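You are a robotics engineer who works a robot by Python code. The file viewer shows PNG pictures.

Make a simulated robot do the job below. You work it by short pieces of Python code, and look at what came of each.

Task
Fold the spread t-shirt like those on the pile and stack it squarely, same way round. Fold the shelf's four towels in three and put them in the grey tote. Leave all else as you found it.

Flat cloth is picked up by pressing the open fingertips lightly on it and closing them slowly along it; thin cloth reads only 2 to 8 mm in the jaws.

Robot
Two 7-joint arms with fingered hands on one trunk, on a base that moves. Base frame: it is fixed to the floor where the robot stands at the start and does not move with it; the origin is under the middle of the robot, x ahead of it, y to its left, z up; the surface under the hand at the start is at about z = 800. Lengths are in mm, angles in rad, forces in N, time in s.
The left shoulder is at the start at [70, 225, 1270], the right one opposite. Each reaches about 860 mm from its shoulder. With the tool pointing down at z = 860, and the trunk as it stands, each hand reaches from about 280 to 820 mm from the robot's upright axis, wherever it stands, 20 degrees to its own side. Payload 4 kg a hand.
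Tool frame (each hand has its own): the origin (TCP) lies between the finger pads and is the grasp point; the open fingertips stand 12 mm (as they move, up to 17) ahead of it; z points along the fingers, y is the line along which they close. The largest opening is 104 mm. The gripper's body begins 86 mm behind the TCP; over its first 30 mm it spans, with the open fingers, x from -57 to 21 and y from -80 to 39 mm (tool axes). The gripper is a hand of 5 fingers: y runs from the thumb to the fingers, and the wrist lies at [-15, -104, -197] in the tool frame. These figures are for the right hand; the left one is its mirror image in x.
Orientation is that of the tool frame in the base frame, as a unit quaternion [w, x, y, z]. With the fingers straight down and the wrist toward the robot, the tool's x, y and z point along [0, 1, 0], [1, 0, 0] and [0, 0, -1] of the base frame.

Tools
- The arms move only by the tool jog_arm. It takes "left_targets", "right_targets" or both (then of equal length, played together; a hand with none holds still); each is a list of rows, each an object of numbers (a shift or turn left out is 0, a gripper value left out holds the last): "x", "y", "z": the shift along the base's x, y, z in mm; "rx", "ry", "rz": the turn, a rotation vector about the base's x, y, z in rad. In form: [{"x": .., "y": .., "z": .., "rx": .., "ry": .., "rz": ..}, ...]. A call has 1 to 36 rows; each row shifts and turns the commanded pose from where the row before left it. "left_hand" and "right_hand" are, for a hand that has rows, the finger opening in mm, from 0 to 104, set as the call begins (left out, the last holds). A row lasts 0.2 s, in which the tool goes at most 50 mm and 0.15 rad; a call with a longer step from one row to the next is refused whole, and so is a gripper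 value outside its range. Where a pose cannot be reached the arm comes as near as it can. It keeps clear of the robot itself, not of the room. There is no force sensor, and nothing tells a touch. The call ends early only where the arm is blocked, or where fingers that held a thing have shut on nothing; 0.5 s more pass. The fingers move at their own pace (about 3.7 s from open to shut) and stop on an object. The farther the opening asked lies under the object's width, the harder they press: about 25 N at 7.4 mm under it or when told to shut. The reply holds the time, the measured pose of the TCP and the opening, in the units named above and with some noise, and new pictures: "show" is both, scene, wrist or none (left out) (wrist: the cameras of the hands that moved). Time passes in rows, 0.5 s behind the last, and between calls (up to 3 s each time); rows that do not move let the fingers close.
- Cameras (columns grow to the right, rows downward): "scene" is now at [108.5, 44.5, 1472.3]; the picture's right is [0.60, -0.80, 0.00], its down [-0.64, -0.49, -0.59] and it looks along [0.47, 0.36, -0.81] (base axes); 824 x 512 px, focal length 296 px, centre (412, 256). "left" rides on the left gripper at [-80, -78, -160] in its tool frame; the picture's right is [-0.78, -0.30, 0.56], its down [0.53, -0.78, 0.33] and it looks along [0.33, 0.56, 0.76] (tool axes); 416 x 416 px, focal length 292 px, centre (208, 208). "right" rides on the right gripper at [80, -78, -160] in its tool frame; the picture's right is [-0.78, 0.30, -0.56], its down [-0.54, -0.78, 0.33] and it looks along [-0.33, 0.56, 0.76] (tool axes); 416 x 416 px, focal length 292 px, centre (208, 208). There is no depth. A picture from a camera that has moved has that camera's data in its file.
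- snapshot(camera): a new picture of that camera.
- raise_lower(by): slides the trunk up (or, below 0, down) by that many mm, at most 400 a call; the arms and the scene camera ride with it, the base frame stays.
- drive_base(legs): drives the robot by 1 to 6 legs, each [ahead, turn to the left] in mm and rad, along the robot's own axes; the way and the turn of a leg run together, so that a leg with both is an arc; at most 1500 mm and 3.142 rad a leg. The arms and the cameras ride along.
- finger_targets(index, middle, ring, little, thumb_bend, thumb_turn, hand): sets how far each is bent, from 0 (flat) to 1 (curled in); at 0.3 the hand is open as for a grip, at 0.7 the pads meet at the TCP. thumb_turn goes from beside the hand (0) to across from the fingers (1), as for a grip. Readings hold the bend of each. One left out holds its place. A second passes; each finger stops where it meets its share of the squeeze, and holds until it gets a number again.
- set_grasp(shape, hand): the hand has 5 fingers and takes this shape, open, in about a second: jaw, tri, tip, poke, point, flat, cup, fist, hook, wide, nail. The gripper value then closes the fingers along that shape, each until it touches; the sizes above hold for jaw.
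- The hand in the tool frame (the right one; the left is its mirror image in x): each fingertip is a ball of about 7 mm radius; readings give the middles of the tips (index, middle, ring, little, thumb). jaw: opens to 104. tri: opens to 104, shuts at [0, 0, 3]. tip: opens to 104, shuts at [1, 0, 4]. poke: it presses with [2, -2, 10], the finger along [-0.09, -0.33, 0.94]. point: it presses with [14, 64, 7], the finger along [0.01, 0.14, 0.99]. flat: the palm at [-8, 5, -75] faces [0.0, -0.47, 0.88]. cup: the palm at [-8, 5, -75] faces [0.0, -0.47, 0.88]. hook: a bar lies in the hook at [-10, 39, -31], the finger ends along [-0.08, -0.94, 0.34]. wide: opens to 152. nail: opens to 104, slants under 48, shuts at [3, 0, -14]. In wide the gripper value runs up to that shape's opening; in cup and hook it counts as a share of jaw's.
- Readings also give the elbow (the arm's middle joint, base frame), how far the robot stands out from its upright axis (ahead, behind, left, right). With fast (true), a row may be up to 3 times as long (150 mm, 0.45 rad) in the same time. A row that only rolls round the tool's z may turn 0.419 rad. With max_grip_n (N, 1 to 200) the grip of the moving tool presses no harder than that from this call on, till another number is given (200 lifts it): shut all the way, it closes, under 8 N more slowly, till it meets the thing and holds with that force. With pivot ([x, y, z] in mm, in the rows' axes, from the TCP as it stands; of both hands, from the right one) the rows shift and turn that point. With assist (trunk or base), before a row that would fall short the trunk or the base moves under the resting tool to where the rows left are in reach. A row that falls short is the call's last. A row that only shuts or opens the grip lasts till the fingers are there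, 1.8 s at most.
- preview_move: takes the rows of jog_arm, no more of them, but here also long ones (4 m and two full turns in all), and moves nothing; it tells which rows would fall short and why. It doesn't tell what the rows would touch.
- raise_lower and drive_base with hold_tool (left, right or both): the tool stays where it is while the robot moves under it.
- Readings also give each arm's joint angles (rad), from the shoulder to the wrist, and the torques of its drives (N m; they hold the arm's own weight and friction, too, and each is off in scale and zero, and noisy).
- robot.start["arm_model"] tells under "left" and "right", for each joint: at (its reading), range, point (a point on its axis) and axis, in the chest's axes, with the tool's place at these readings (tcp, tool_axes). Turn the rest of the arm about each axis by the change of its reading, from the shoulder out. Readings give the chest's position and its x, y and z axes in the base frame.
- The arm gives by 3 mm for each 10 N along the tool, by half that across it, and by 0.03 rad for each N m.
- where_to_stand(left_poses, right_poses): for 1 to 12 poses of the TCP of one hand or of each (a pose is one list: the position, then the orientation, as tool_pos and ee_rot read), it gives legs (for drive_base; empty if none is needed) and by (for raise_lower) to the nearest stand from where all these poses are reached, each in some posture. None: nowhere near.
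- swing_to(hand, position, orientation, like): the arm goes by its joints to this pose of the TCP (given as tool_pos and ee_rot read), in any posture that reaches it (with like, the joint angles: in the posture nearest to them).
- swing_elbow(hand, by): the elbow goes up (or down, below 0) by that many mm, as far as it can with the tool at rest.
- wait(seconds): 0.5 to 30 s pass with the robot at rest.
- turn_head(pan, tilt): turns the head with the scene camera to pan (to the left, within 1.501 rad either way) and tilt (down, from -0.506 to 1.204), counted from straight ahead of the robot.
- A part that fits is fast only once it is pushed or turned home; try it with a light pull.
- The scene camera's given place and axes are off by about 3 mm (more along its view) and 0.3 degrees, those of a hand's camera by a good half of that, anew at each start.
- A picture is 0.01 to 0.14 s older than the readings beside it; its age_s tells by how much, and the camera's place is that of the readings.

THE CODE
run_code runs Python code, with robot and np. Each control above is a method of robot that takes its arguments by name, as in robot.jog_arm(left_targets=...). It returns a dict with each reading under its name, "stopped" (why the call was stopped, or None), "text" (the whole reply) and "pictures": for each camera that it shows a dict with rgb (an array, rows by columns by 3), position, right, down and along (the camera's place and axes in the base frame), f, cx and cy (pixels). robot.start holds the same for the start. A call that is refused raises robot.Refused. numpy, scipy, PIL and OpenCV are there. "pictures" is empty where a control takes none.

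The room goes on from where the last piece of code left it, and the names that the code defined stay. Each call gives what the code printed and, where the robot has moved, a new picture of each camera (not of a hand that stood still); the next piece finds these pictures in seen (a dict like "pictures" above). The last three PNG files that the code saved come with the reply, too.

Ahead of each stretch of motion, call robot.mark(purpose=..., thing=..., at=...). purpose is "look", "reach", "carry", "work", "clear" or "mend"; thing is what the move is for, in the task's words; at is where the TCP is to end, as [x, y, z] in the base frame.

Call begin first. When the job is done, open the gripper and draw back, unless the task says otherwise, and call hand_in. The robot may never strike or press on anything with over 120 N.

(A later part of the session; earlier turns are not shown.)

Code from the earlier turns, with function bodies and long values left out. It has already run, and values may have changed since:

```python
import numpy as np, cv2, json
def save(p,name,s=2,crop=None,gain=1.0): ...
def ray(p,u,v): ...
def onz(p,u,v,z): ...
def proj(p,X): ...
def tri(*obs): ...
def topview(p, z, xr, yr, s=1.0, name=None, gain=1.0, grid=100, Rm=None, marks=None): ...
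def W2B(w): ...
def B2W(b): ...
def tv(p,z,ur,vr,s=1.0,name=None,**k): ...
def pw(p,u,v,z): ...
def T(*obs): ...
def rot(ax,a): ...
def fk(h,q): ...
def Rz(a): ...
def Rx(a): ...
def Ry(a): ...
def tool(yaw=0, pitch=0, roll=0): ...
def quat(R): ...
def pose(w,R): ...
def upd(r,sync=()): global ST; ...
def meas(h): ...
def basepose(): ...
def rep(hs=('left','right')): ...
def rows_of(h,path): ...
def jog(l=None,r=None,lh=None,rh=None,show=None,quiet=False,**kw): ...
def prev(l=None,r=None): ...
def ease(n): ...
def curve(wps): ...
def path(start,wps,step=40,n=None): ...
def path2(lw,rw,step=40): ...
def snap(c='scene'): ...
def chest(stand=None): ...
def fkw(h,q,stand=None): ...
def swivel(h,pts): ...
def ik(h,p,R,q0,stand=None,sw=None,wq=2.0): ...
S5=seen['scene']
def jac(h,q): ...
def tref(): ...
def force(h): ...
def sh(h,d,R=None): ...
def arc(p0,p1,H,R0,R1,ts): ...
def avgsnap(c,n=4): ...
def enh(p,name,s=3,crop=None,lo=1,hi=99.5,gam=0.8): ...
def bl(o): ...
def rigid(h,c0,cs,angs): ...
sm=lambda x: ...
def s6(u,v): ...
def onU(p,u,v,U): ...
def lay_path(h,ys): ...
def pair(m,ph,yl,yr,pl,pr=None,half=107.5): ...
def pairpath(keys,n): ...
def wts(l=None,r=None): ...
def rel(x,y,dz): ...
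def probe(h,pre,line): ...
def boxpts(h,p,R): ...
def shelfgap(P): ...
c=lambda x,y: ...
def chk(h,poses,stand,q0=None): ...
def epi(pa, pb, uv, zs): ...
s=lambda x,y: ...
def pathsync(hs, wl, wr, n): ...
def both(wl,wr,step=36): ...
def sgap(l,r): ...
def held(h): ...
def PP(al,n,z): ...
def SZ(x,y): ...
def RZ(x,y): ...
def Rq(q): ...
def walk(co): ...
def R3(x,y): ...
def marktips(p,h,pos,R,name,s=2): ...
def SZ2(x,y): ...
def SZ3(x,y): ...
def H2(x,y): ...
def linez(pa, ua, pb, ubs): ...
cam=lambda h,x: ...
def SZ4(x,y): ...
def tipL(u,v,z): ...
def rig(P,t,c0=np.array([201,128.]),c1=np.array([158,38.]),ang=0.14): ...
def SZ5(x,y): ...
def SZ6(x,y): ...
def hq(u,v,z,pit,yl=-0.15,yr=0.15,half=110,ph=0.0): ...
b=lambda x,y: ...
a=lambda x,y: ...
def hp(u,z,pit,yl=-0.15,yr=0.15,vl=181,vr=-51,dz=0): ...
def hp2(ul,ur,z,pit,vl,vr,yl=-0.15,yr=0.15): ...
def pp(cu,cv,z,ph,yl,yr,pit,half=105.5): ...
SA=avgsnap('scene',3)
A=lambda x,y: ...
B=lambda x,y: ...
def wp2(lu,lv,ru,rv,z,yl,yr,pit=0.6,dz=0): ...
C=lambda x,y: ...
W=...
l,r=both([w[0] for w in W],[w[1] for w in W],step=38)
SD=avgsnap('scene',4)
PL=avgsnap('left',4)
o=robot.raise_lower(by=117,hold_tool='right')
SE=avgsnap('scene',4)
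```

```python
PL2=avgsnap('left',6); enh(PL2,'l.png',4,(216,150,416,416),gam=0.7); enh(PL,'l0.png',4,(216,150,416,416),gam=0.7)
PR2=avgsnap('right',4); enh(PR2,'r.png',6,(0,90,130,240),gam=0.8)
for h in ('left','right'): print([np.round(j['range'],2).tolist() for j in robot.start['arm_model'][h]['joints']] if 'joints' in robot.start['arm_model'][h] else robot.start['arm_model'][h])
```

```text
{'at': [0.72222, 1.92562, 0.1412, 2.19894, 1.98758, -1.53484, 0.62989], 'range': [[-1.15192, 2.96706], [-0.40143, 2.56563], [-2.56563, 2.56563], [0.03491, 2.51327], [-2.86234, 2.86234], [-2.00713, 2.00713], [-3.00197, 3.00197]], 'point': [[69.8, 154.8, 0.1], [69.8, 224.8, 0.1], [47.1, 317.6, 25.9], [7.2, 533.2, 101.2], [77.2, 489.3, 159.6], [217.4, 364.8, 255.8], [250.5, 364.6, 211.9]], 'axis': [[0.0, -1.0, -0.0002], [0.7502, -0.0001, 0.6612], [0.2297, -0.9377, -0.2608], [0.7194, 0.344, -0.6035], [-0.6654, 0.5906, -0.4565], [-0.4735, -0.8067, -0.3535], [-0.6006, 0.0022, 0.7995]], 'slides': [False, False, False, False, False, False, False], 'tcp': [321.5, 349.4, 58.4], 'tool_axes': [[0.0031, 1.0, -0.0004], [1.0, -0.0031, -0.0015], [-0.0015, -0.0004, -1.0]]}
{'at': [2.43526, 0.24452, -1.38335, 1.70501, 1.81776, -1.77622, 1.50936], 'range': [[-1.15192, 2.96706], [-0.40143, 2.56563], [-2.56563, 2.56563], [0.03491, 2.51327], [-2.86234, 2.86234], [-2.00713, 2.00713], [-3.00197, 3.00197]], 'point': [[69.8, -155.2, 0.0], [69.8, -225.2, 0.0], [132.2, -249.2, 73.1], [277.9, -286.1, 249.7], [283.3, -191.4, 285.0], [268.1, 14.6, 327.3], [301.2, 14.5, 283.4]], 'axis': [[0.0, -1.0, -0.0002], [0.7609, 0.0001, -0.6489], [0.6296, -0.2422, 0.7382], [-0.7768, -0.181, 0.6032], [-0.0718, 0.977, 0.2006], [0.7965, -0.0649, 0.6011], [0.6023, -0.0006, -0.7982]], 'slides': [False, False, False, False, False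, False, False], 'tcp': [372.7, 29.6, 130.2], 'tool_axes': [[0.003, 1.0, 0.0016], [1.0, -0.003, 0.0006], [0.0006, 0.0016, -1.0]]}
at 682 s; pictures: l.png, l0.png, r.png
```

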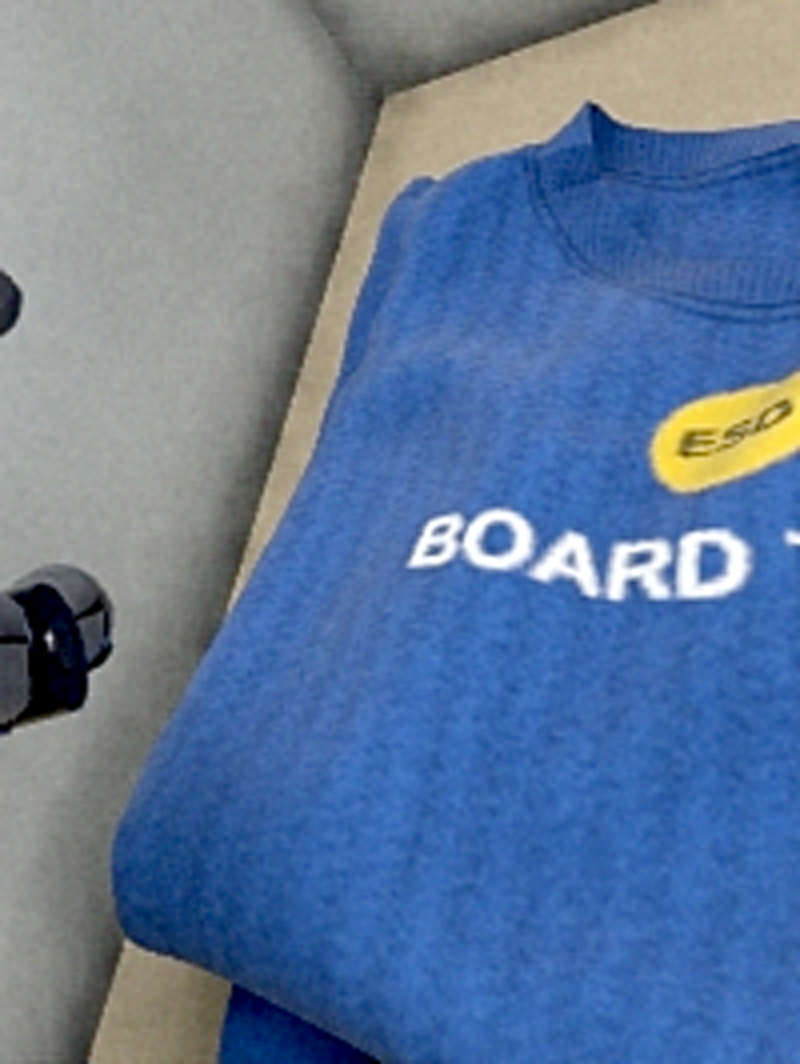

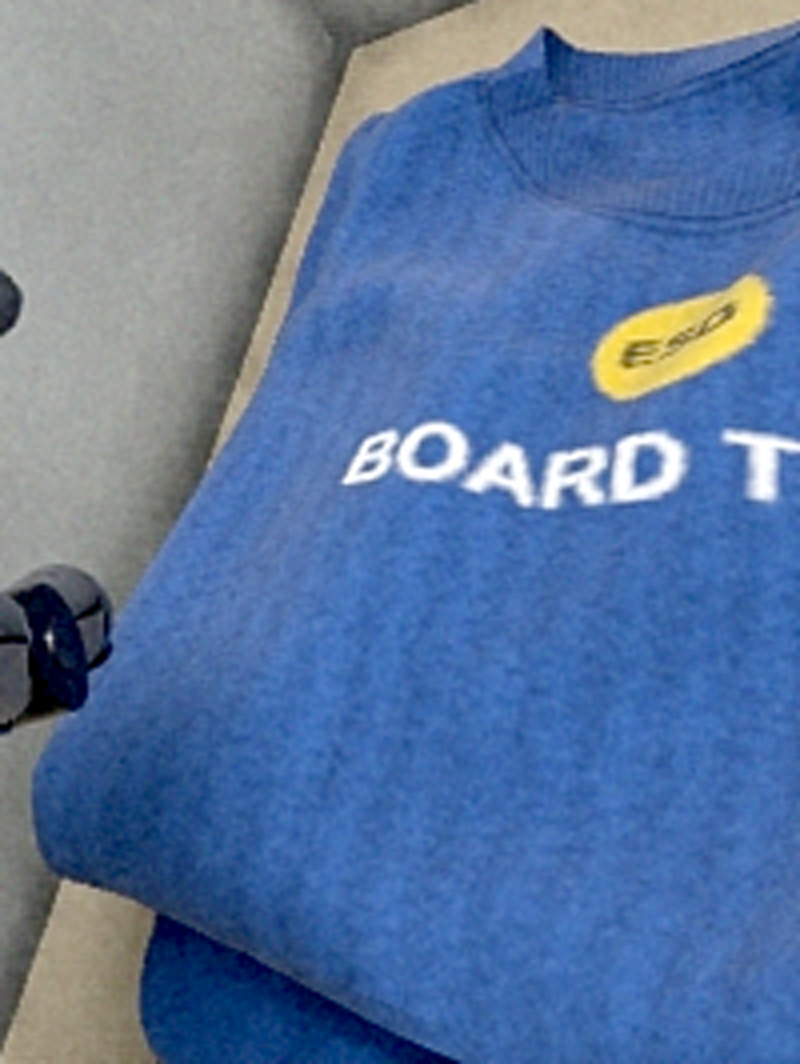

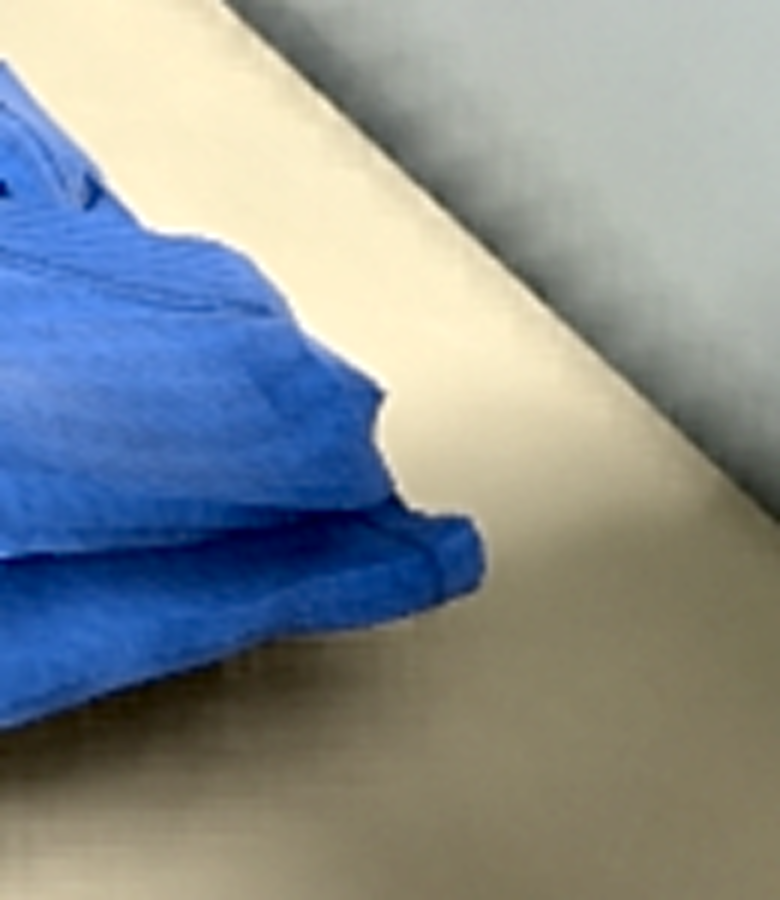

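```python
a=lambda x,y:(PL,216+x/4,150+y/4); b=lambda x,y:(PL2,216+x/4,150+y/4); D=lambda x,y:(SD,300+x/5,90+y/5); E=lambda x,y:(SE,300+x/5,130+y/5); rr=lambda x,y:(PR2,x/6,90+y/6)
print('tail L',T(a(33,800),b(115,880),D(120,390),E(135,255)))
print('tail L lower',T(a(60,875),b(130,942),D(155,440),E(160,300)))
print('pile near L',T(a(143,1000),D(115,485),E(130,340)))
print('collar tip L',T(a(545,27),b(590,103),D(688,246),E(686,108)))
print('shoulder L',T(a(380,115),b(435,183),D(590,222),E(585,78)))
print('logo',T(a(680,340),b(737,432),D(535,398),E(538,260)))
print('O',T(a(437,450),b(497,537),D(405,362),E(408,222)))
print('D',T(a(650,465),b(712,563),D(462,415),E(465,280)))
print('hem R',T(rr(482,550),E(932,312)),'shoulder R',T(rr(383,393),E(878,257)),'collar R',T(rr(240,255),E(825,225)))
print('tail R',T(D(480,708),E(483,570)),'pile R',T(D(442,750),E(447,607)),'loop top',T(D(520,598),E(523,458)))
```

```text
tail L (array([499.5, 845.7, 832.3]), [4.3, 2.7, 1.3, 3.0])
tail L lower (array([500.8, 851.7, 798. ]), [10.8, 10.6, 12.9, 8.6])
pile near L (array([463.4, 804.4, 810.3]), [0.7, 0.6, 0.5])
collar tip L (array([800.8, 703.9, 865.2]), [0.9, 0.3, 0.5, 1.1])
shoulder L (array([777.5, 765.1, 866.3]), [1.9, 1.8, 1.9, 1.7])
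logo (array([637. , 656.3, 856.8]), [0.9, 0.6, 0.6, 1.0])
O (array([593.4, 709.5, 873.3]), [0.7, 0.6, 1.2, 1.4])
D (array([587.8, 657.8, 867. ]), [1.2, 1.2, 1.6, 0.7])
hem R (array([791.1, 505.5, 831.9]), [3.6, 3.6]) shoulder R (array([770.2, 533.7, 861.1]), [3.1, 3.1]) collar R (array([722.1, 539.9, 897.3]), [5.5, 5.5])
tail R (array([470.3, 507. , 849.2]), [0.2, 0.2]) pile R (array([464.5, 528.7, 811.5]), [0.1, 0.1]) loop top (array([543.5, 563.5, 833.4]), [0.2, 0.2])
at 682 s; pictures: none, as the robot has not moved
```

```python
robot.mark(purpose='reach',thing='towels on the shelf',at=list(W2B([470,0,1290])))
o=robot.drive_base(legs=[[-200,-0.48]]); upd(o,('left','right')); rep()
if not o['stopped']:
    o=robot.raise_lower(by=300); upd(o,('left','right')); rep()
    o=robot.turn_head(pan=0.0,tilt=0.75); upd(o)
    SF=avgsnap('scene',4); save(SF,'s.png',2)
```

```text
t 684.5 stop None base [-9.932e+01  2.364e+01  1.000e-02] chest z 1116.7
  left [ 538.2  401.2 1047.1] err [0. 0. 0.] [0. 0. 0.] w 39.8 elb [171. 402. 902.] q [ 0.68  0.47  0.17  1.88  0.49 -1.4   0.  ] tq [13.1  6.   2.   4.3 -0.1  1.1  0. ]
  right [473.6   8.8 984.9] err [0. 0. 0.] [0. 0. 0.] w 40.6 elb [ 286. -301. 1084.] q [ 1.46  0.37 -1.51  2.02  0.3  -1.74  1.57] tq [12.1  0.1  7.8  0.8 -0.9  0.  -0.1]
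t 688.7 stop None base [-9.932e+01  2.364e+01  1.000e-02] chest z 1416.0
  left [ 539.   401.9 1345.4] err [0. 0. 0.] [0. 0. 0.] w 39.8 elb [ 171.  402. 1201.] q [ 0.68  0.47  0.18  1.88  0.49 -1.4   0.  ] tq [13.6  6.2  1.6  4.6  0.   1.1  0. ]
  right [ 474.6    9.6 1283.6] err [0. 0. 0.] [0. 0. 0.] w 40.6 elb [ 286. -301. 1383.] q [ 1.46  0.37 -1.51  2.02  0.3  -1.74  1.57] tq [12.4 -0.7  7.9  0.5 -0.8  0.  -0.1]
at 690 s; pictures: scene, right, left, s.png
```

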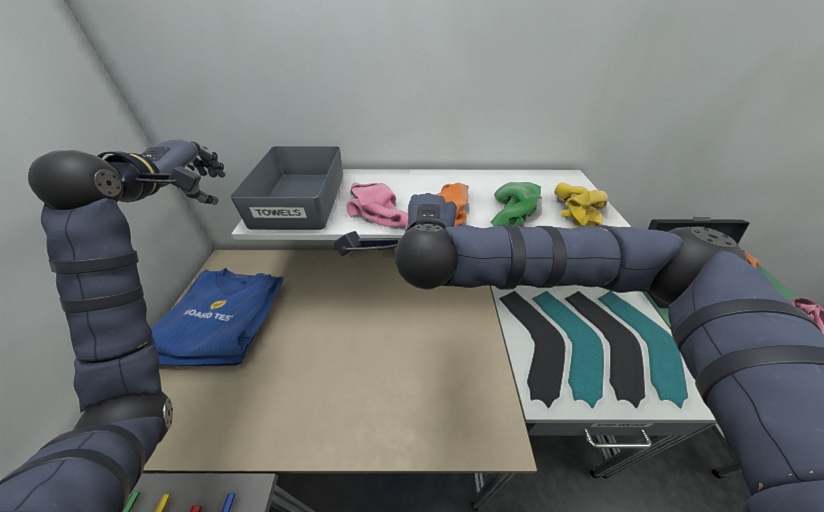

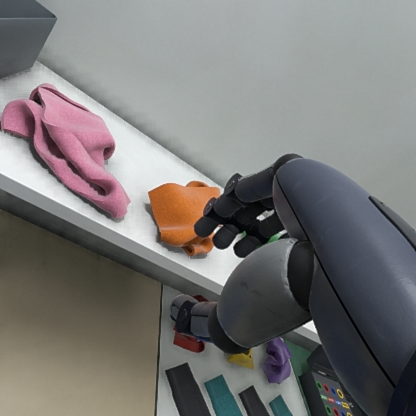

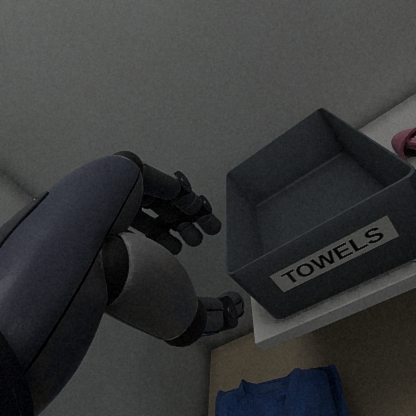

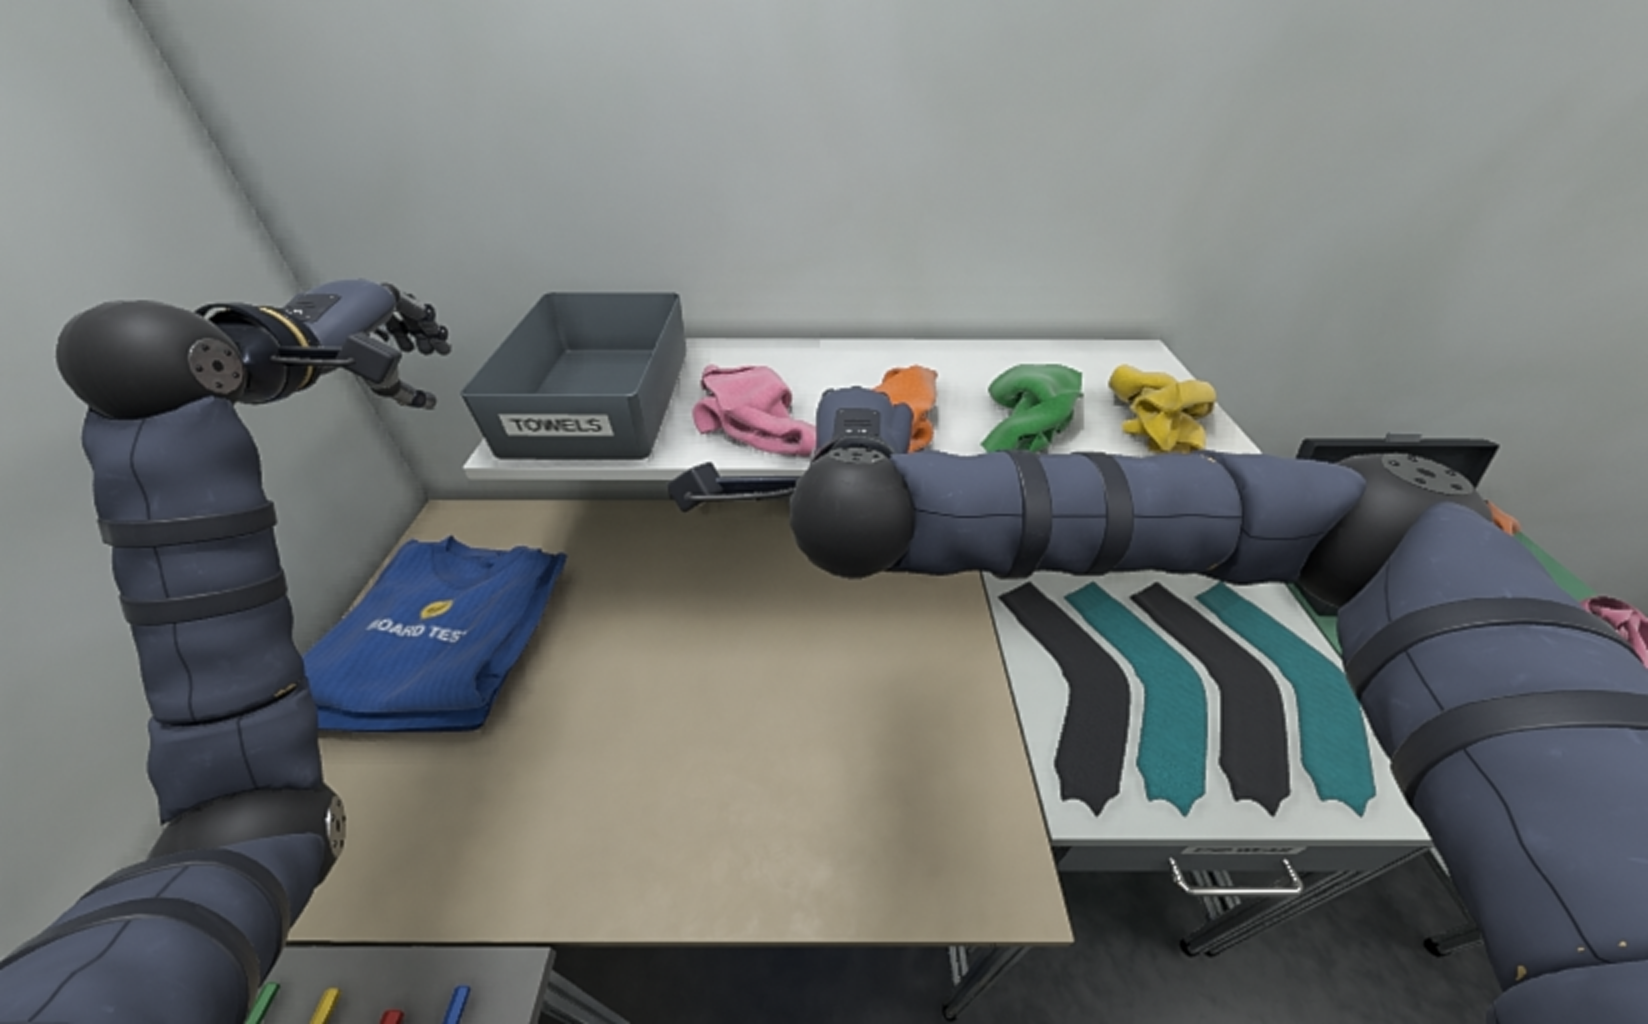

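```python
tv(SF,797,(60,240),(380,700),3,'t0.png',gain=1.3)
tv(SF,855,(380,880),(440,870),2,'t.png',gain=1.4)
PR=avgsnap('right',5); save(PR,'r.png',7,(0,70,150,235))
PL=avgsnap('left',5)
```

```text
at 690 s; pictures: t0.png, t.png, r.png
```

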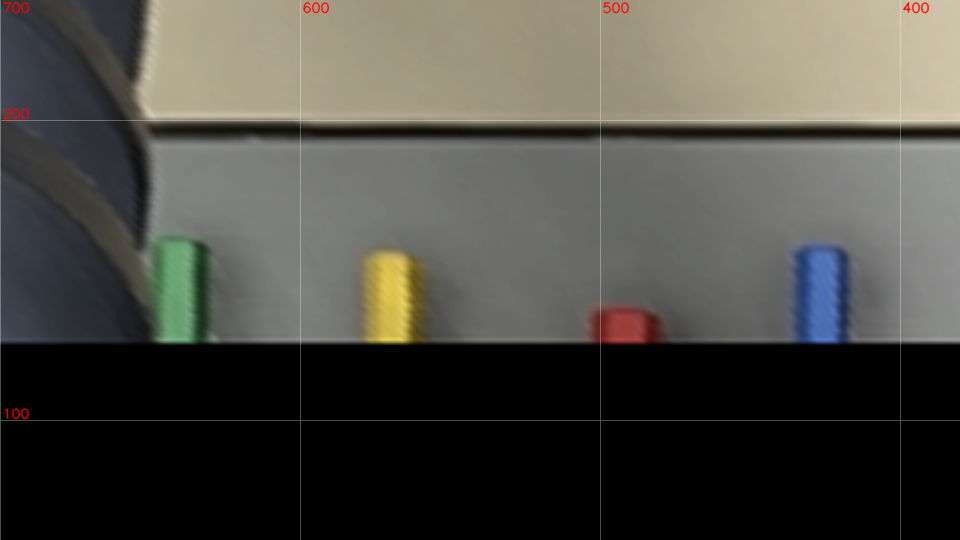

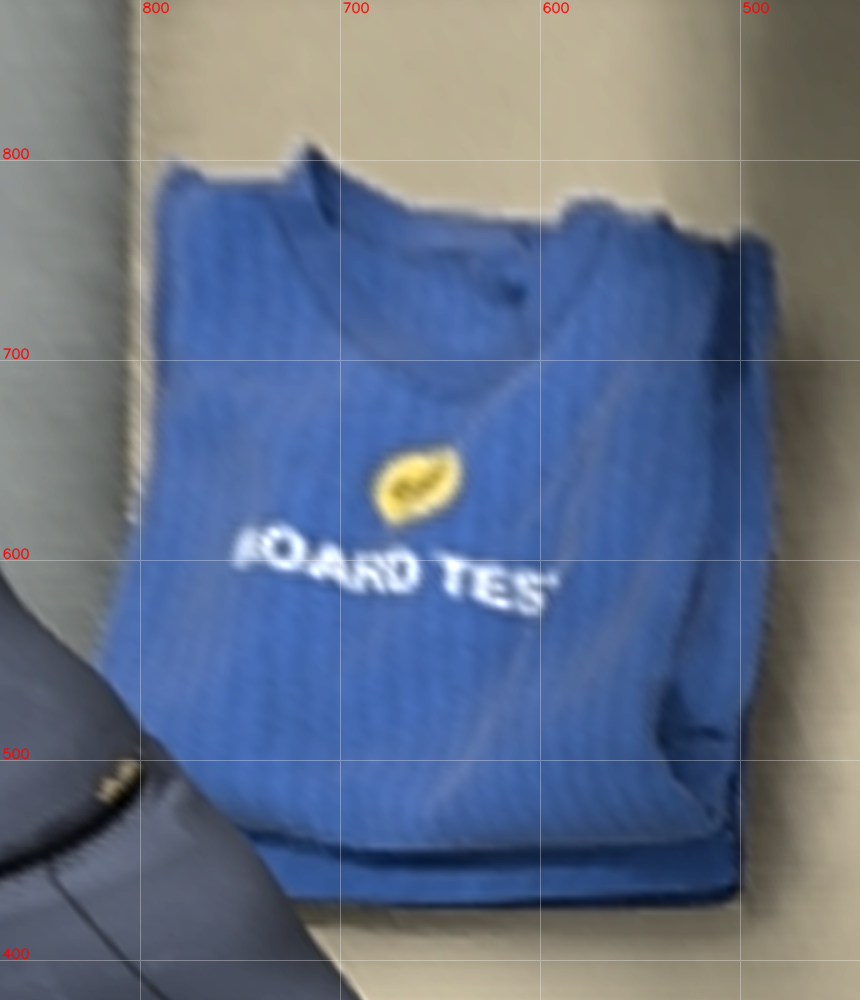

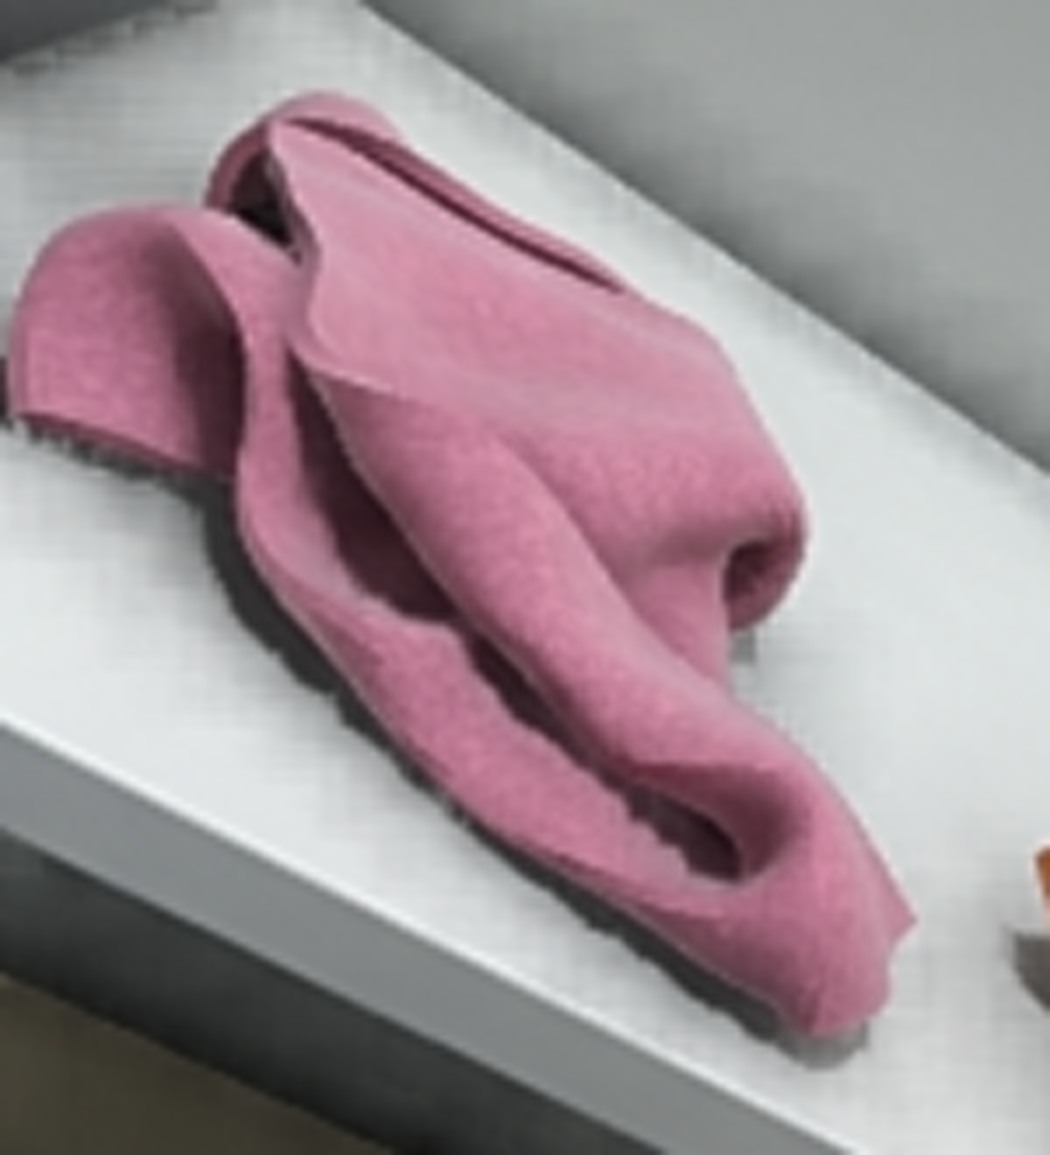

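```python
save(SF,'s.png',10,(335,165,425,240)); enh(PL,'l.png',4,(200,90,416,350),gam=0.8)
for nm in ('S5','S6','S7'):
    P_=globals()[nm]; print(nm,np.round(B2W(P_['position'])))
save(S5,'s5.png',2)
```

```text
S5 [ 120.   10. 1581.]
S6 [ 183.  147. 1411.]
S7 [ 183.  147. 1293.]
at 690 s; pictures: s.png, l.png, s5.png
```

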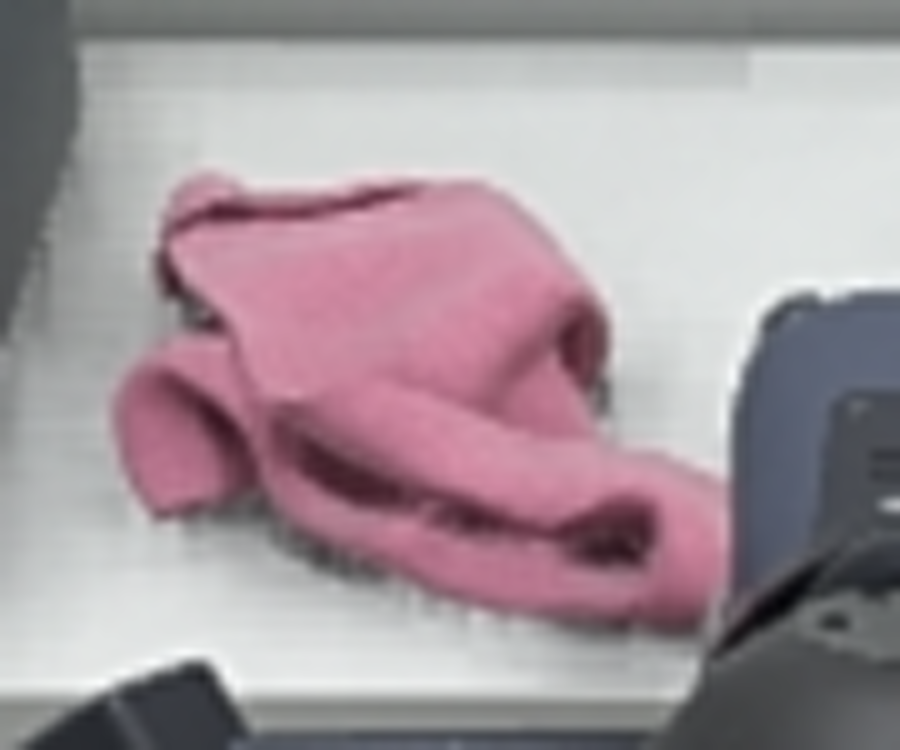

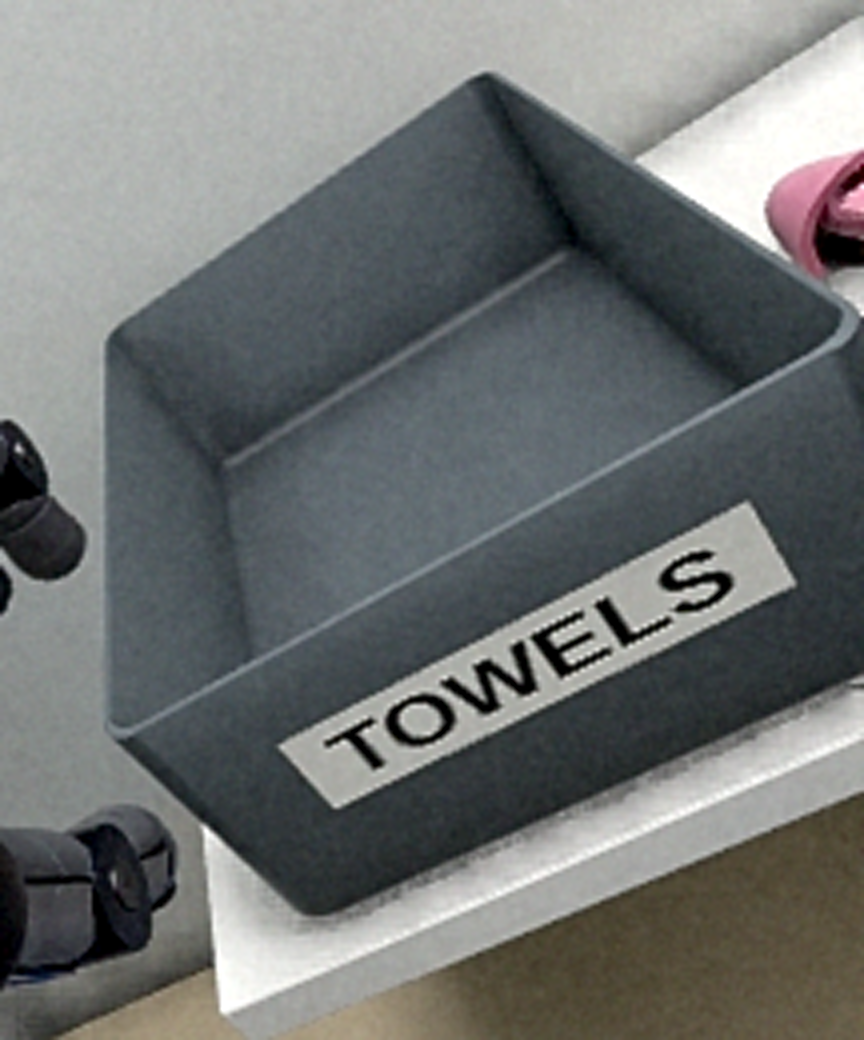

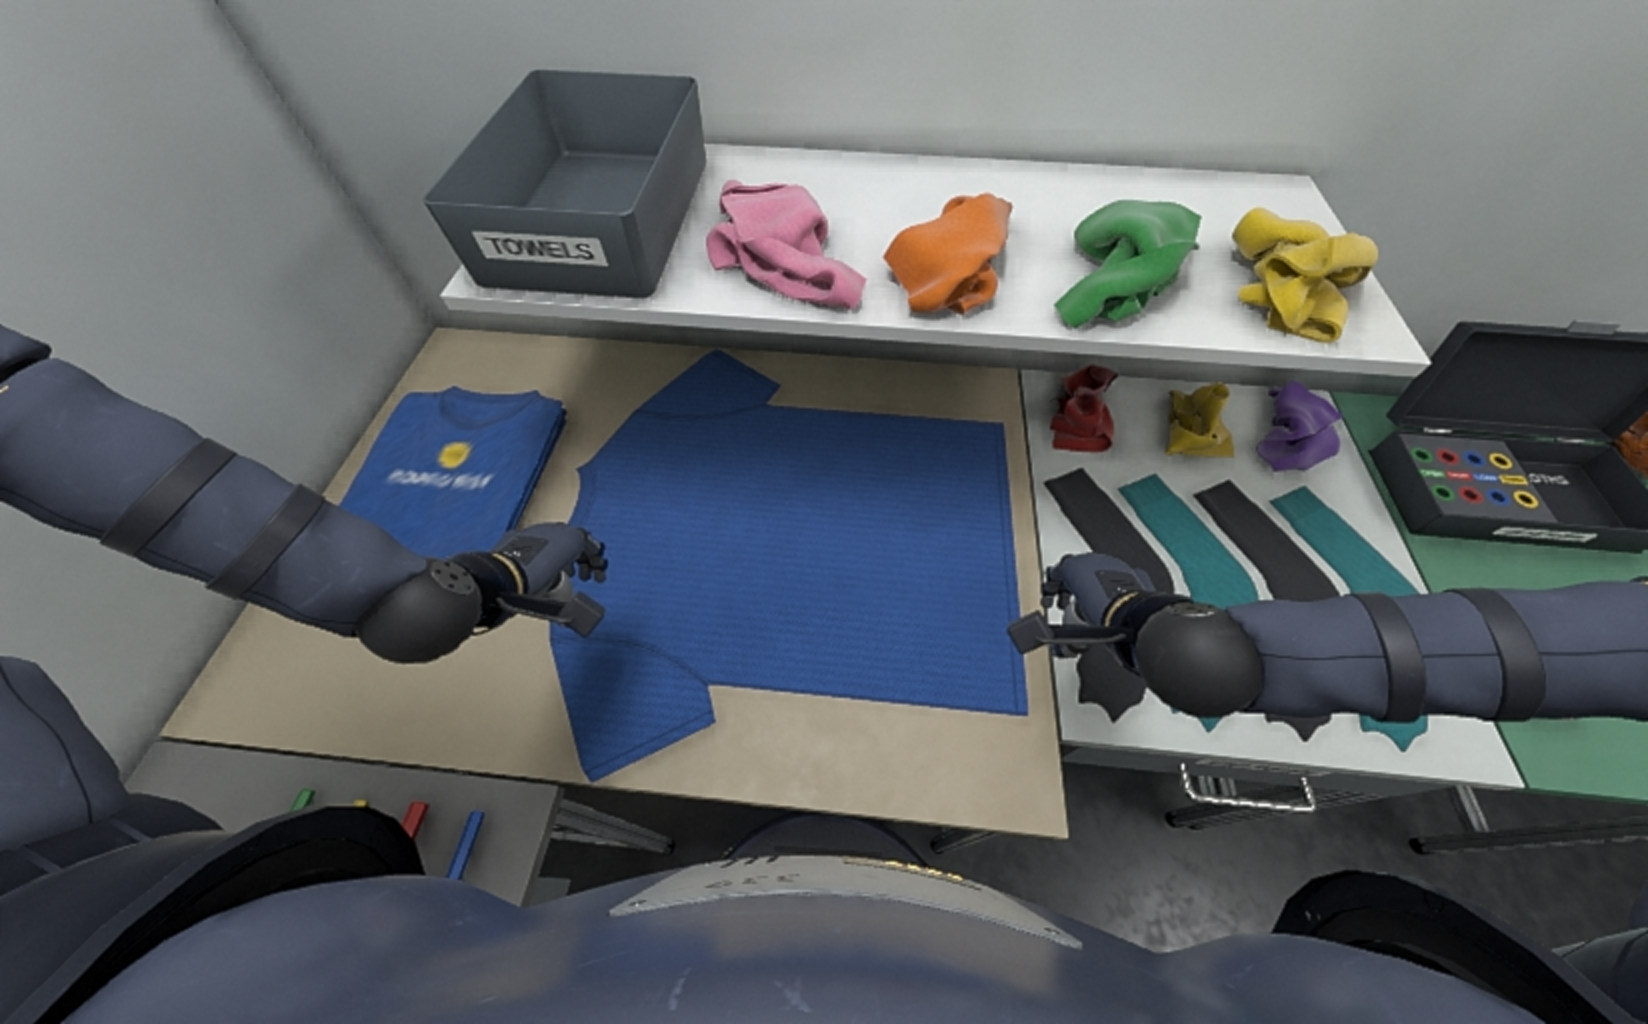

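```python
s=lambda x,y:(SF,335+x/10,165+y/10); r=lambda x,y:(PR,x/7,70+y/7); l_=lambda x,y:(PL,200+x/4,90+y/4); f=lambda x,y:(SF,x/2,y/2); s5=lambda x,y:(S5,x/2,y/2)
print('A',T(s(168,243),r(272,125)),T(s(168,243),r(272,125),s5(718,197)))
print('B',T(s(160,515),r(15,418)))
print('C',T(r(915,918),s5(865,281)))
print('A edge1 kink',T(s(235,330),r(320,255)),'kink2',T(s(290,400),r(310,372)))
print('A edge2',T(s(415,188),r(625,290)))
print('loop',T(s(560,525),r(640,768)),T(s(650,505),r(800,775)))
print('rim FL',T(l_(108,738),f(463,394),s5(425,203)),'FR',T(l_(862,328),f(640,397),s5(632,214)))
print('rim BL',T(l_(105,335),f(547,293),s5(532,70)),'BR',T(l_(485,68),f(681,293),s5(696,77)))
print('floor BL',T(l_(222,467),f(567,350),s5(565,152)),'BR',np.round(pw(*l_(575,247),1154)))
print('foot FL',T(l_(310,918),f(497,457),s5(480,287)),'FR',T(f(647,458),s5(647,296)))
print('shelf corner',T(l_(222,1015),f(464,467),s5(441,295)))
```

```text
A (array([ 781.5,  198.8, 1198.2]), [2.3, 2.3]) (array([ 784.9,  199.8, 1197.1]), [2.7, 2.0, 1.1])
B (array([ 701.7,  195. , 1159.8]), [3.0, 3.0])
C (array([ 703.1,   21.8, 1158.9]), [1.1, 1.1])
A edge1 kink (array([ 723.7,  171.1, 1205.8]), [2.3, 2.3]) kink2 (array([ 722. ,  161.1, 1185.2]), [5.0, 5.0])
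A edge2 (array([ 825. ,  133.1, 1192.6]), [2.9, 2.9])
loop (array([ 697.3,   82.6, 1161.4]), [0.9, 0.9]) (array([ 672.5,   58.5, 1188.8]), [4.2, 4.2])
rim FL (array([ 658.8,  465.8, 1247.1]), [2.0, 2.1, 0.6]) FR (array([ 648.2,  247.3, 1252.6]), [1.1, 2.4, 2.8])
rim BL (array([ 951.6,  462.4, 1252.5]), [1.2, 1.9, 0.9]) BR (array([ 941. ,  248.6, 1256.8]), [0.7, 1.6, 1.1])
floor BL (array([ 953.4,  459.1, 1152.6]), [0.8, 0.2, 0.7]) BR [ 949.  254. 1154.]
foot FL (array([ 649.3,  452.8, 1157.1]), [3.0, 2.0, 1.7]) FR (array([ 624.9,  247. , 1178.4]), [1.1, 1.1])
shelf corner (array([ 626.4,  485.7, 1160.2]), [3.3, 1.4, 1.9])
at 690 s; pictures: none, as the robot has not moved
```

```python
robot.mark(purpose='reach',thing='pink towel, top corner',at=list(W2B([775,178,1200])))
o=robot.drive_base(legs=[[140,0]]); upd(o,('left','right')); rep()
SG=avgsnap('scene',3)
lw=[(np.array([600,400,1340.]),tool(-0.1,0.5,0.15)),(np.array([520,360,1290.]),tool(-0.15,0.45,0.45))]
rw=[(np.array([690,100,1285.]),tool(0.15,0.42)),(np.array([752,168,1262.]),tool(0.3,0.3))]
l,r=both(lw,rw,step=32)
o=prev(l,r)
print(np.round(boxpts('right',*r[-1])))
```

```text
t 691.8 stop None base [4.371e+01 2.465e+01 1.000e-02] chest z 1416.0
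  left [ 677.6  405.8 1345.2] err [0. 0. 0.] [0. 0. 0.] w 39.8 elb [ 308.  404. 1201.] q [ 0.68  0.47  0.17  1.88  0.49 -1.4   0.  ] tq [13.5  5.4  1.9  4.3  0.1  1.1 -0. ]
  right [ 614.7   12.5 1283.4] err [0. 0. 0.] [0. 0. 0.] w 40.6 elb [ 425. -299. 1383.] q [ 1.46  0.37 -1.51  2.02  0.3  -1.74  1.57] tq [11.9 -0.4  7.8  0.5 -0.8  0.1 -0.1]
every row is in reach
left fingertips at the last pose, as now bent (base frame): [[363.0, 537.0, 1302.0], [359.0, 552.0, 1294.0], [354.0, 567.0, 1291.0], [346.0, 585.0, 1294.0], [315.0, 520.0, 1278.0]]
right fingertips at the last pose, as now bent (base frame): [[642.0, 468.0, 1267.0], [653.0, 455.0, 1267.0], [663.0, 442.0, 1272.0], [671.0, 430.0, 1285.0], [605.0, 429.0, 1252.0]]
[[ 784.  117. 1262.]
 [ 798.  121. 1318.]
 [ 780.  116. 1356.]
 [ 742.  104. 1389.]
 [ 658.   78. 1435.]
 [ 585.   56. 1412.]
 [ 690.   88. 1299.]
 [ 760.  196. 1262.]
 [ 773.  200. 1318.]
 [ 756.  194. 1356.]
 [ 717.  182. 1389.]
 [ 634.  157. 1435.]
 [ 561.  134. 1412.]
 [ 666.  166. 1299.]]
at 692 s; pictures: scene, right, left
```

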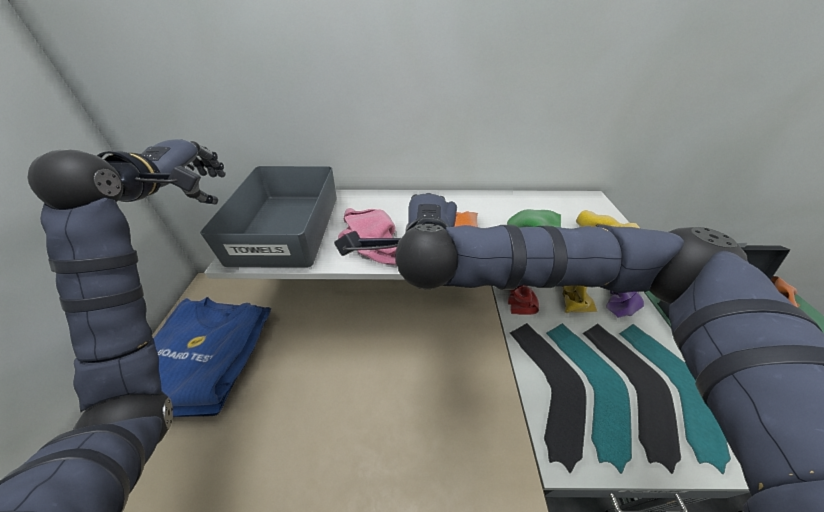

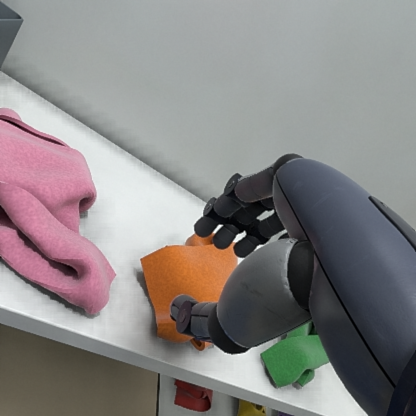

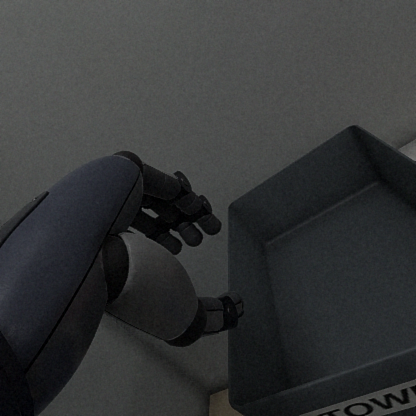

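```python
PR3=avgsnap('right',5); save(PR3,'r.png',5,(0,95,220,345))
save(SG,'s.png',10,(330,195,420,275))
```

```text
at 692 s; pictures: r.png, s.png
```

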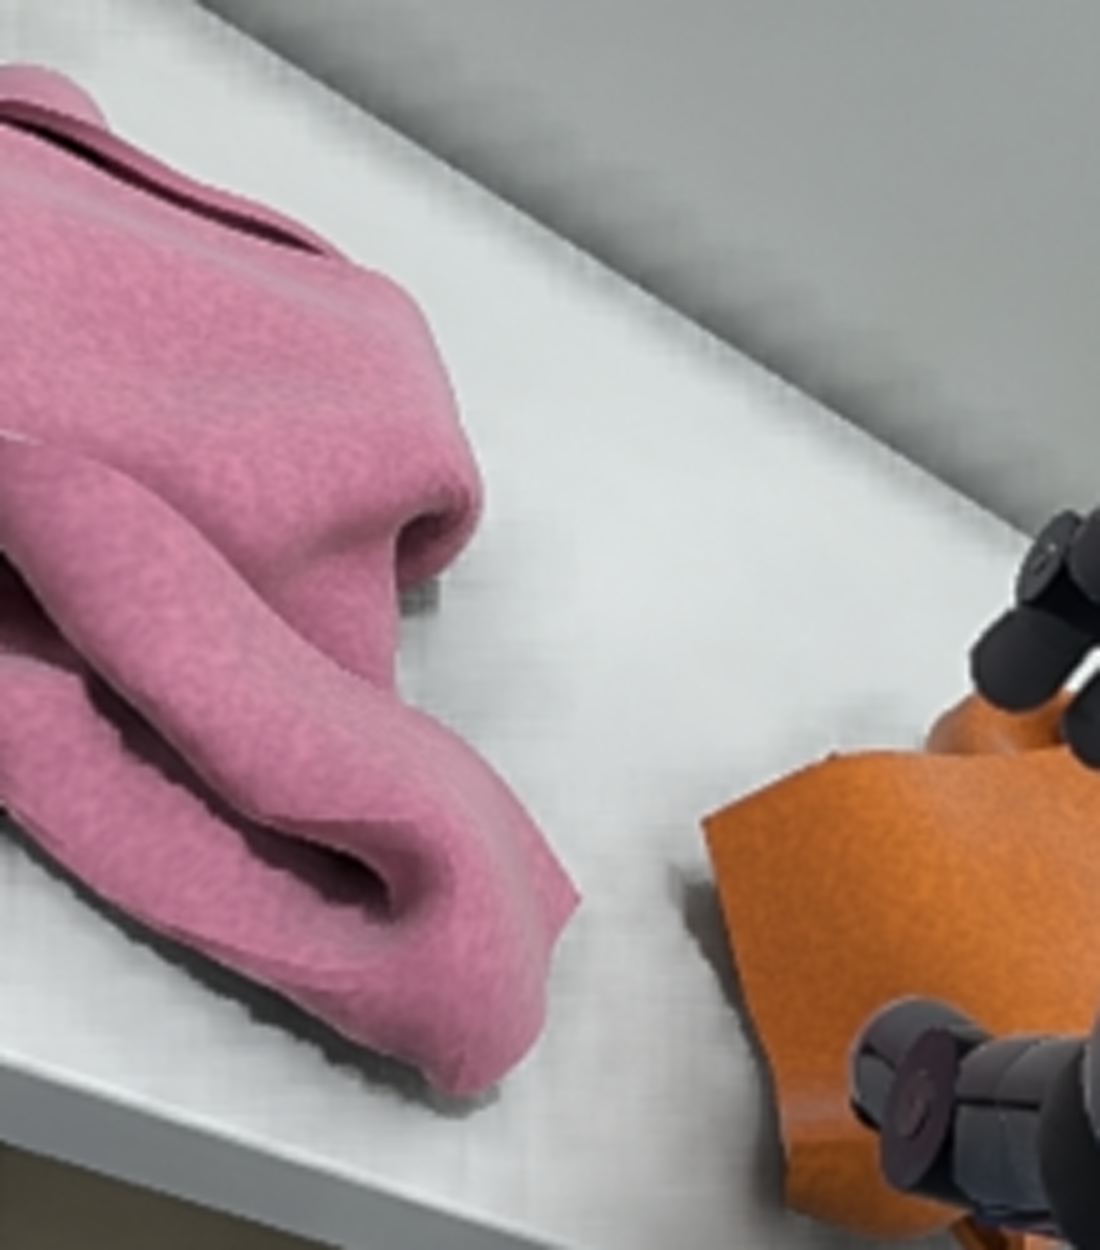

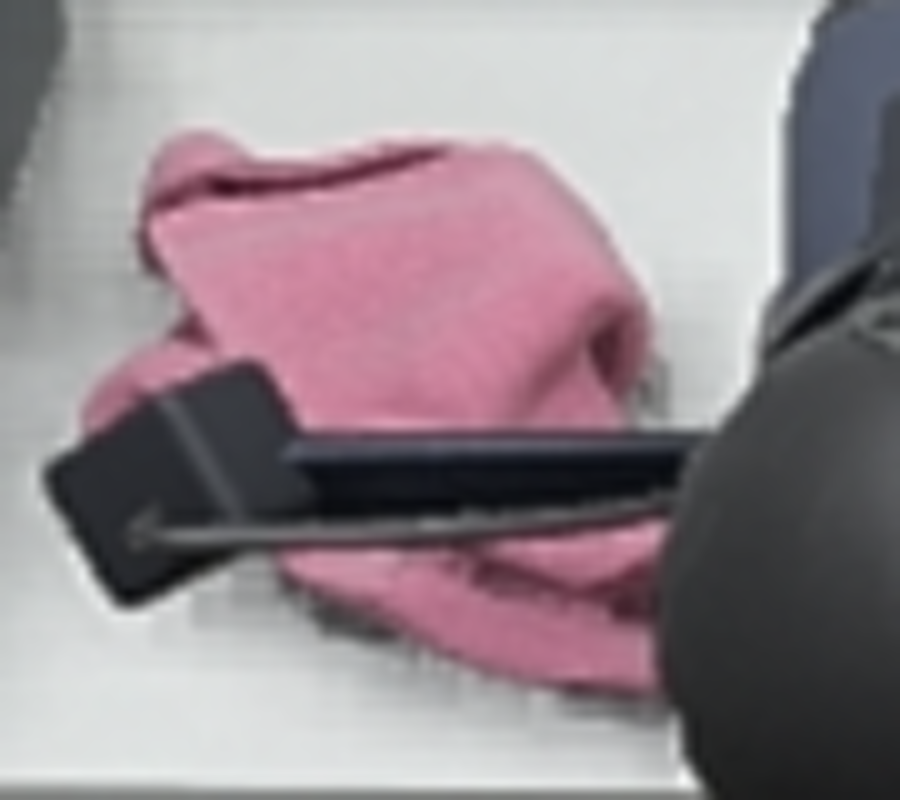

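```python
o=jog(l,r)
PR4=avgsnap('right',4); save(PR4,'r.png',2.5)
tv(PR4,1197,(680,880),(60,260),4,'t.png')
```

```text
t 694.0 stop None base [4.362e+01 2.469e+01 1.000e-02] chest z 1414.0
  left [ 516.7  360.2 1291.5] err [-3.3  0.2  1.5] [ 0.004 -0.002  0.005] w 39.8 elb [ 225.  375. 1131.] q [ 0.34  0.35  0.62  2.24  0.98 -1.72  0.15] tq [ 8.8  7.2  0.3  3.6  0.4  1.  -0. ]
  right [ 749.   168.5 1263.3] err [-3.   0.5  1.3] [-0.002 -0.006 -0.004] w 40.6 elb [ 439. -157. 1408.] q [ 1.55 -0.06 -1.51  1.02  0.75 -0.99  1.01] tq [14.3  0.1  6.8  0.5 -0.7  0.6 -0. ]
at 694 s; pictures: scene, right, left, r.png, t.png
```

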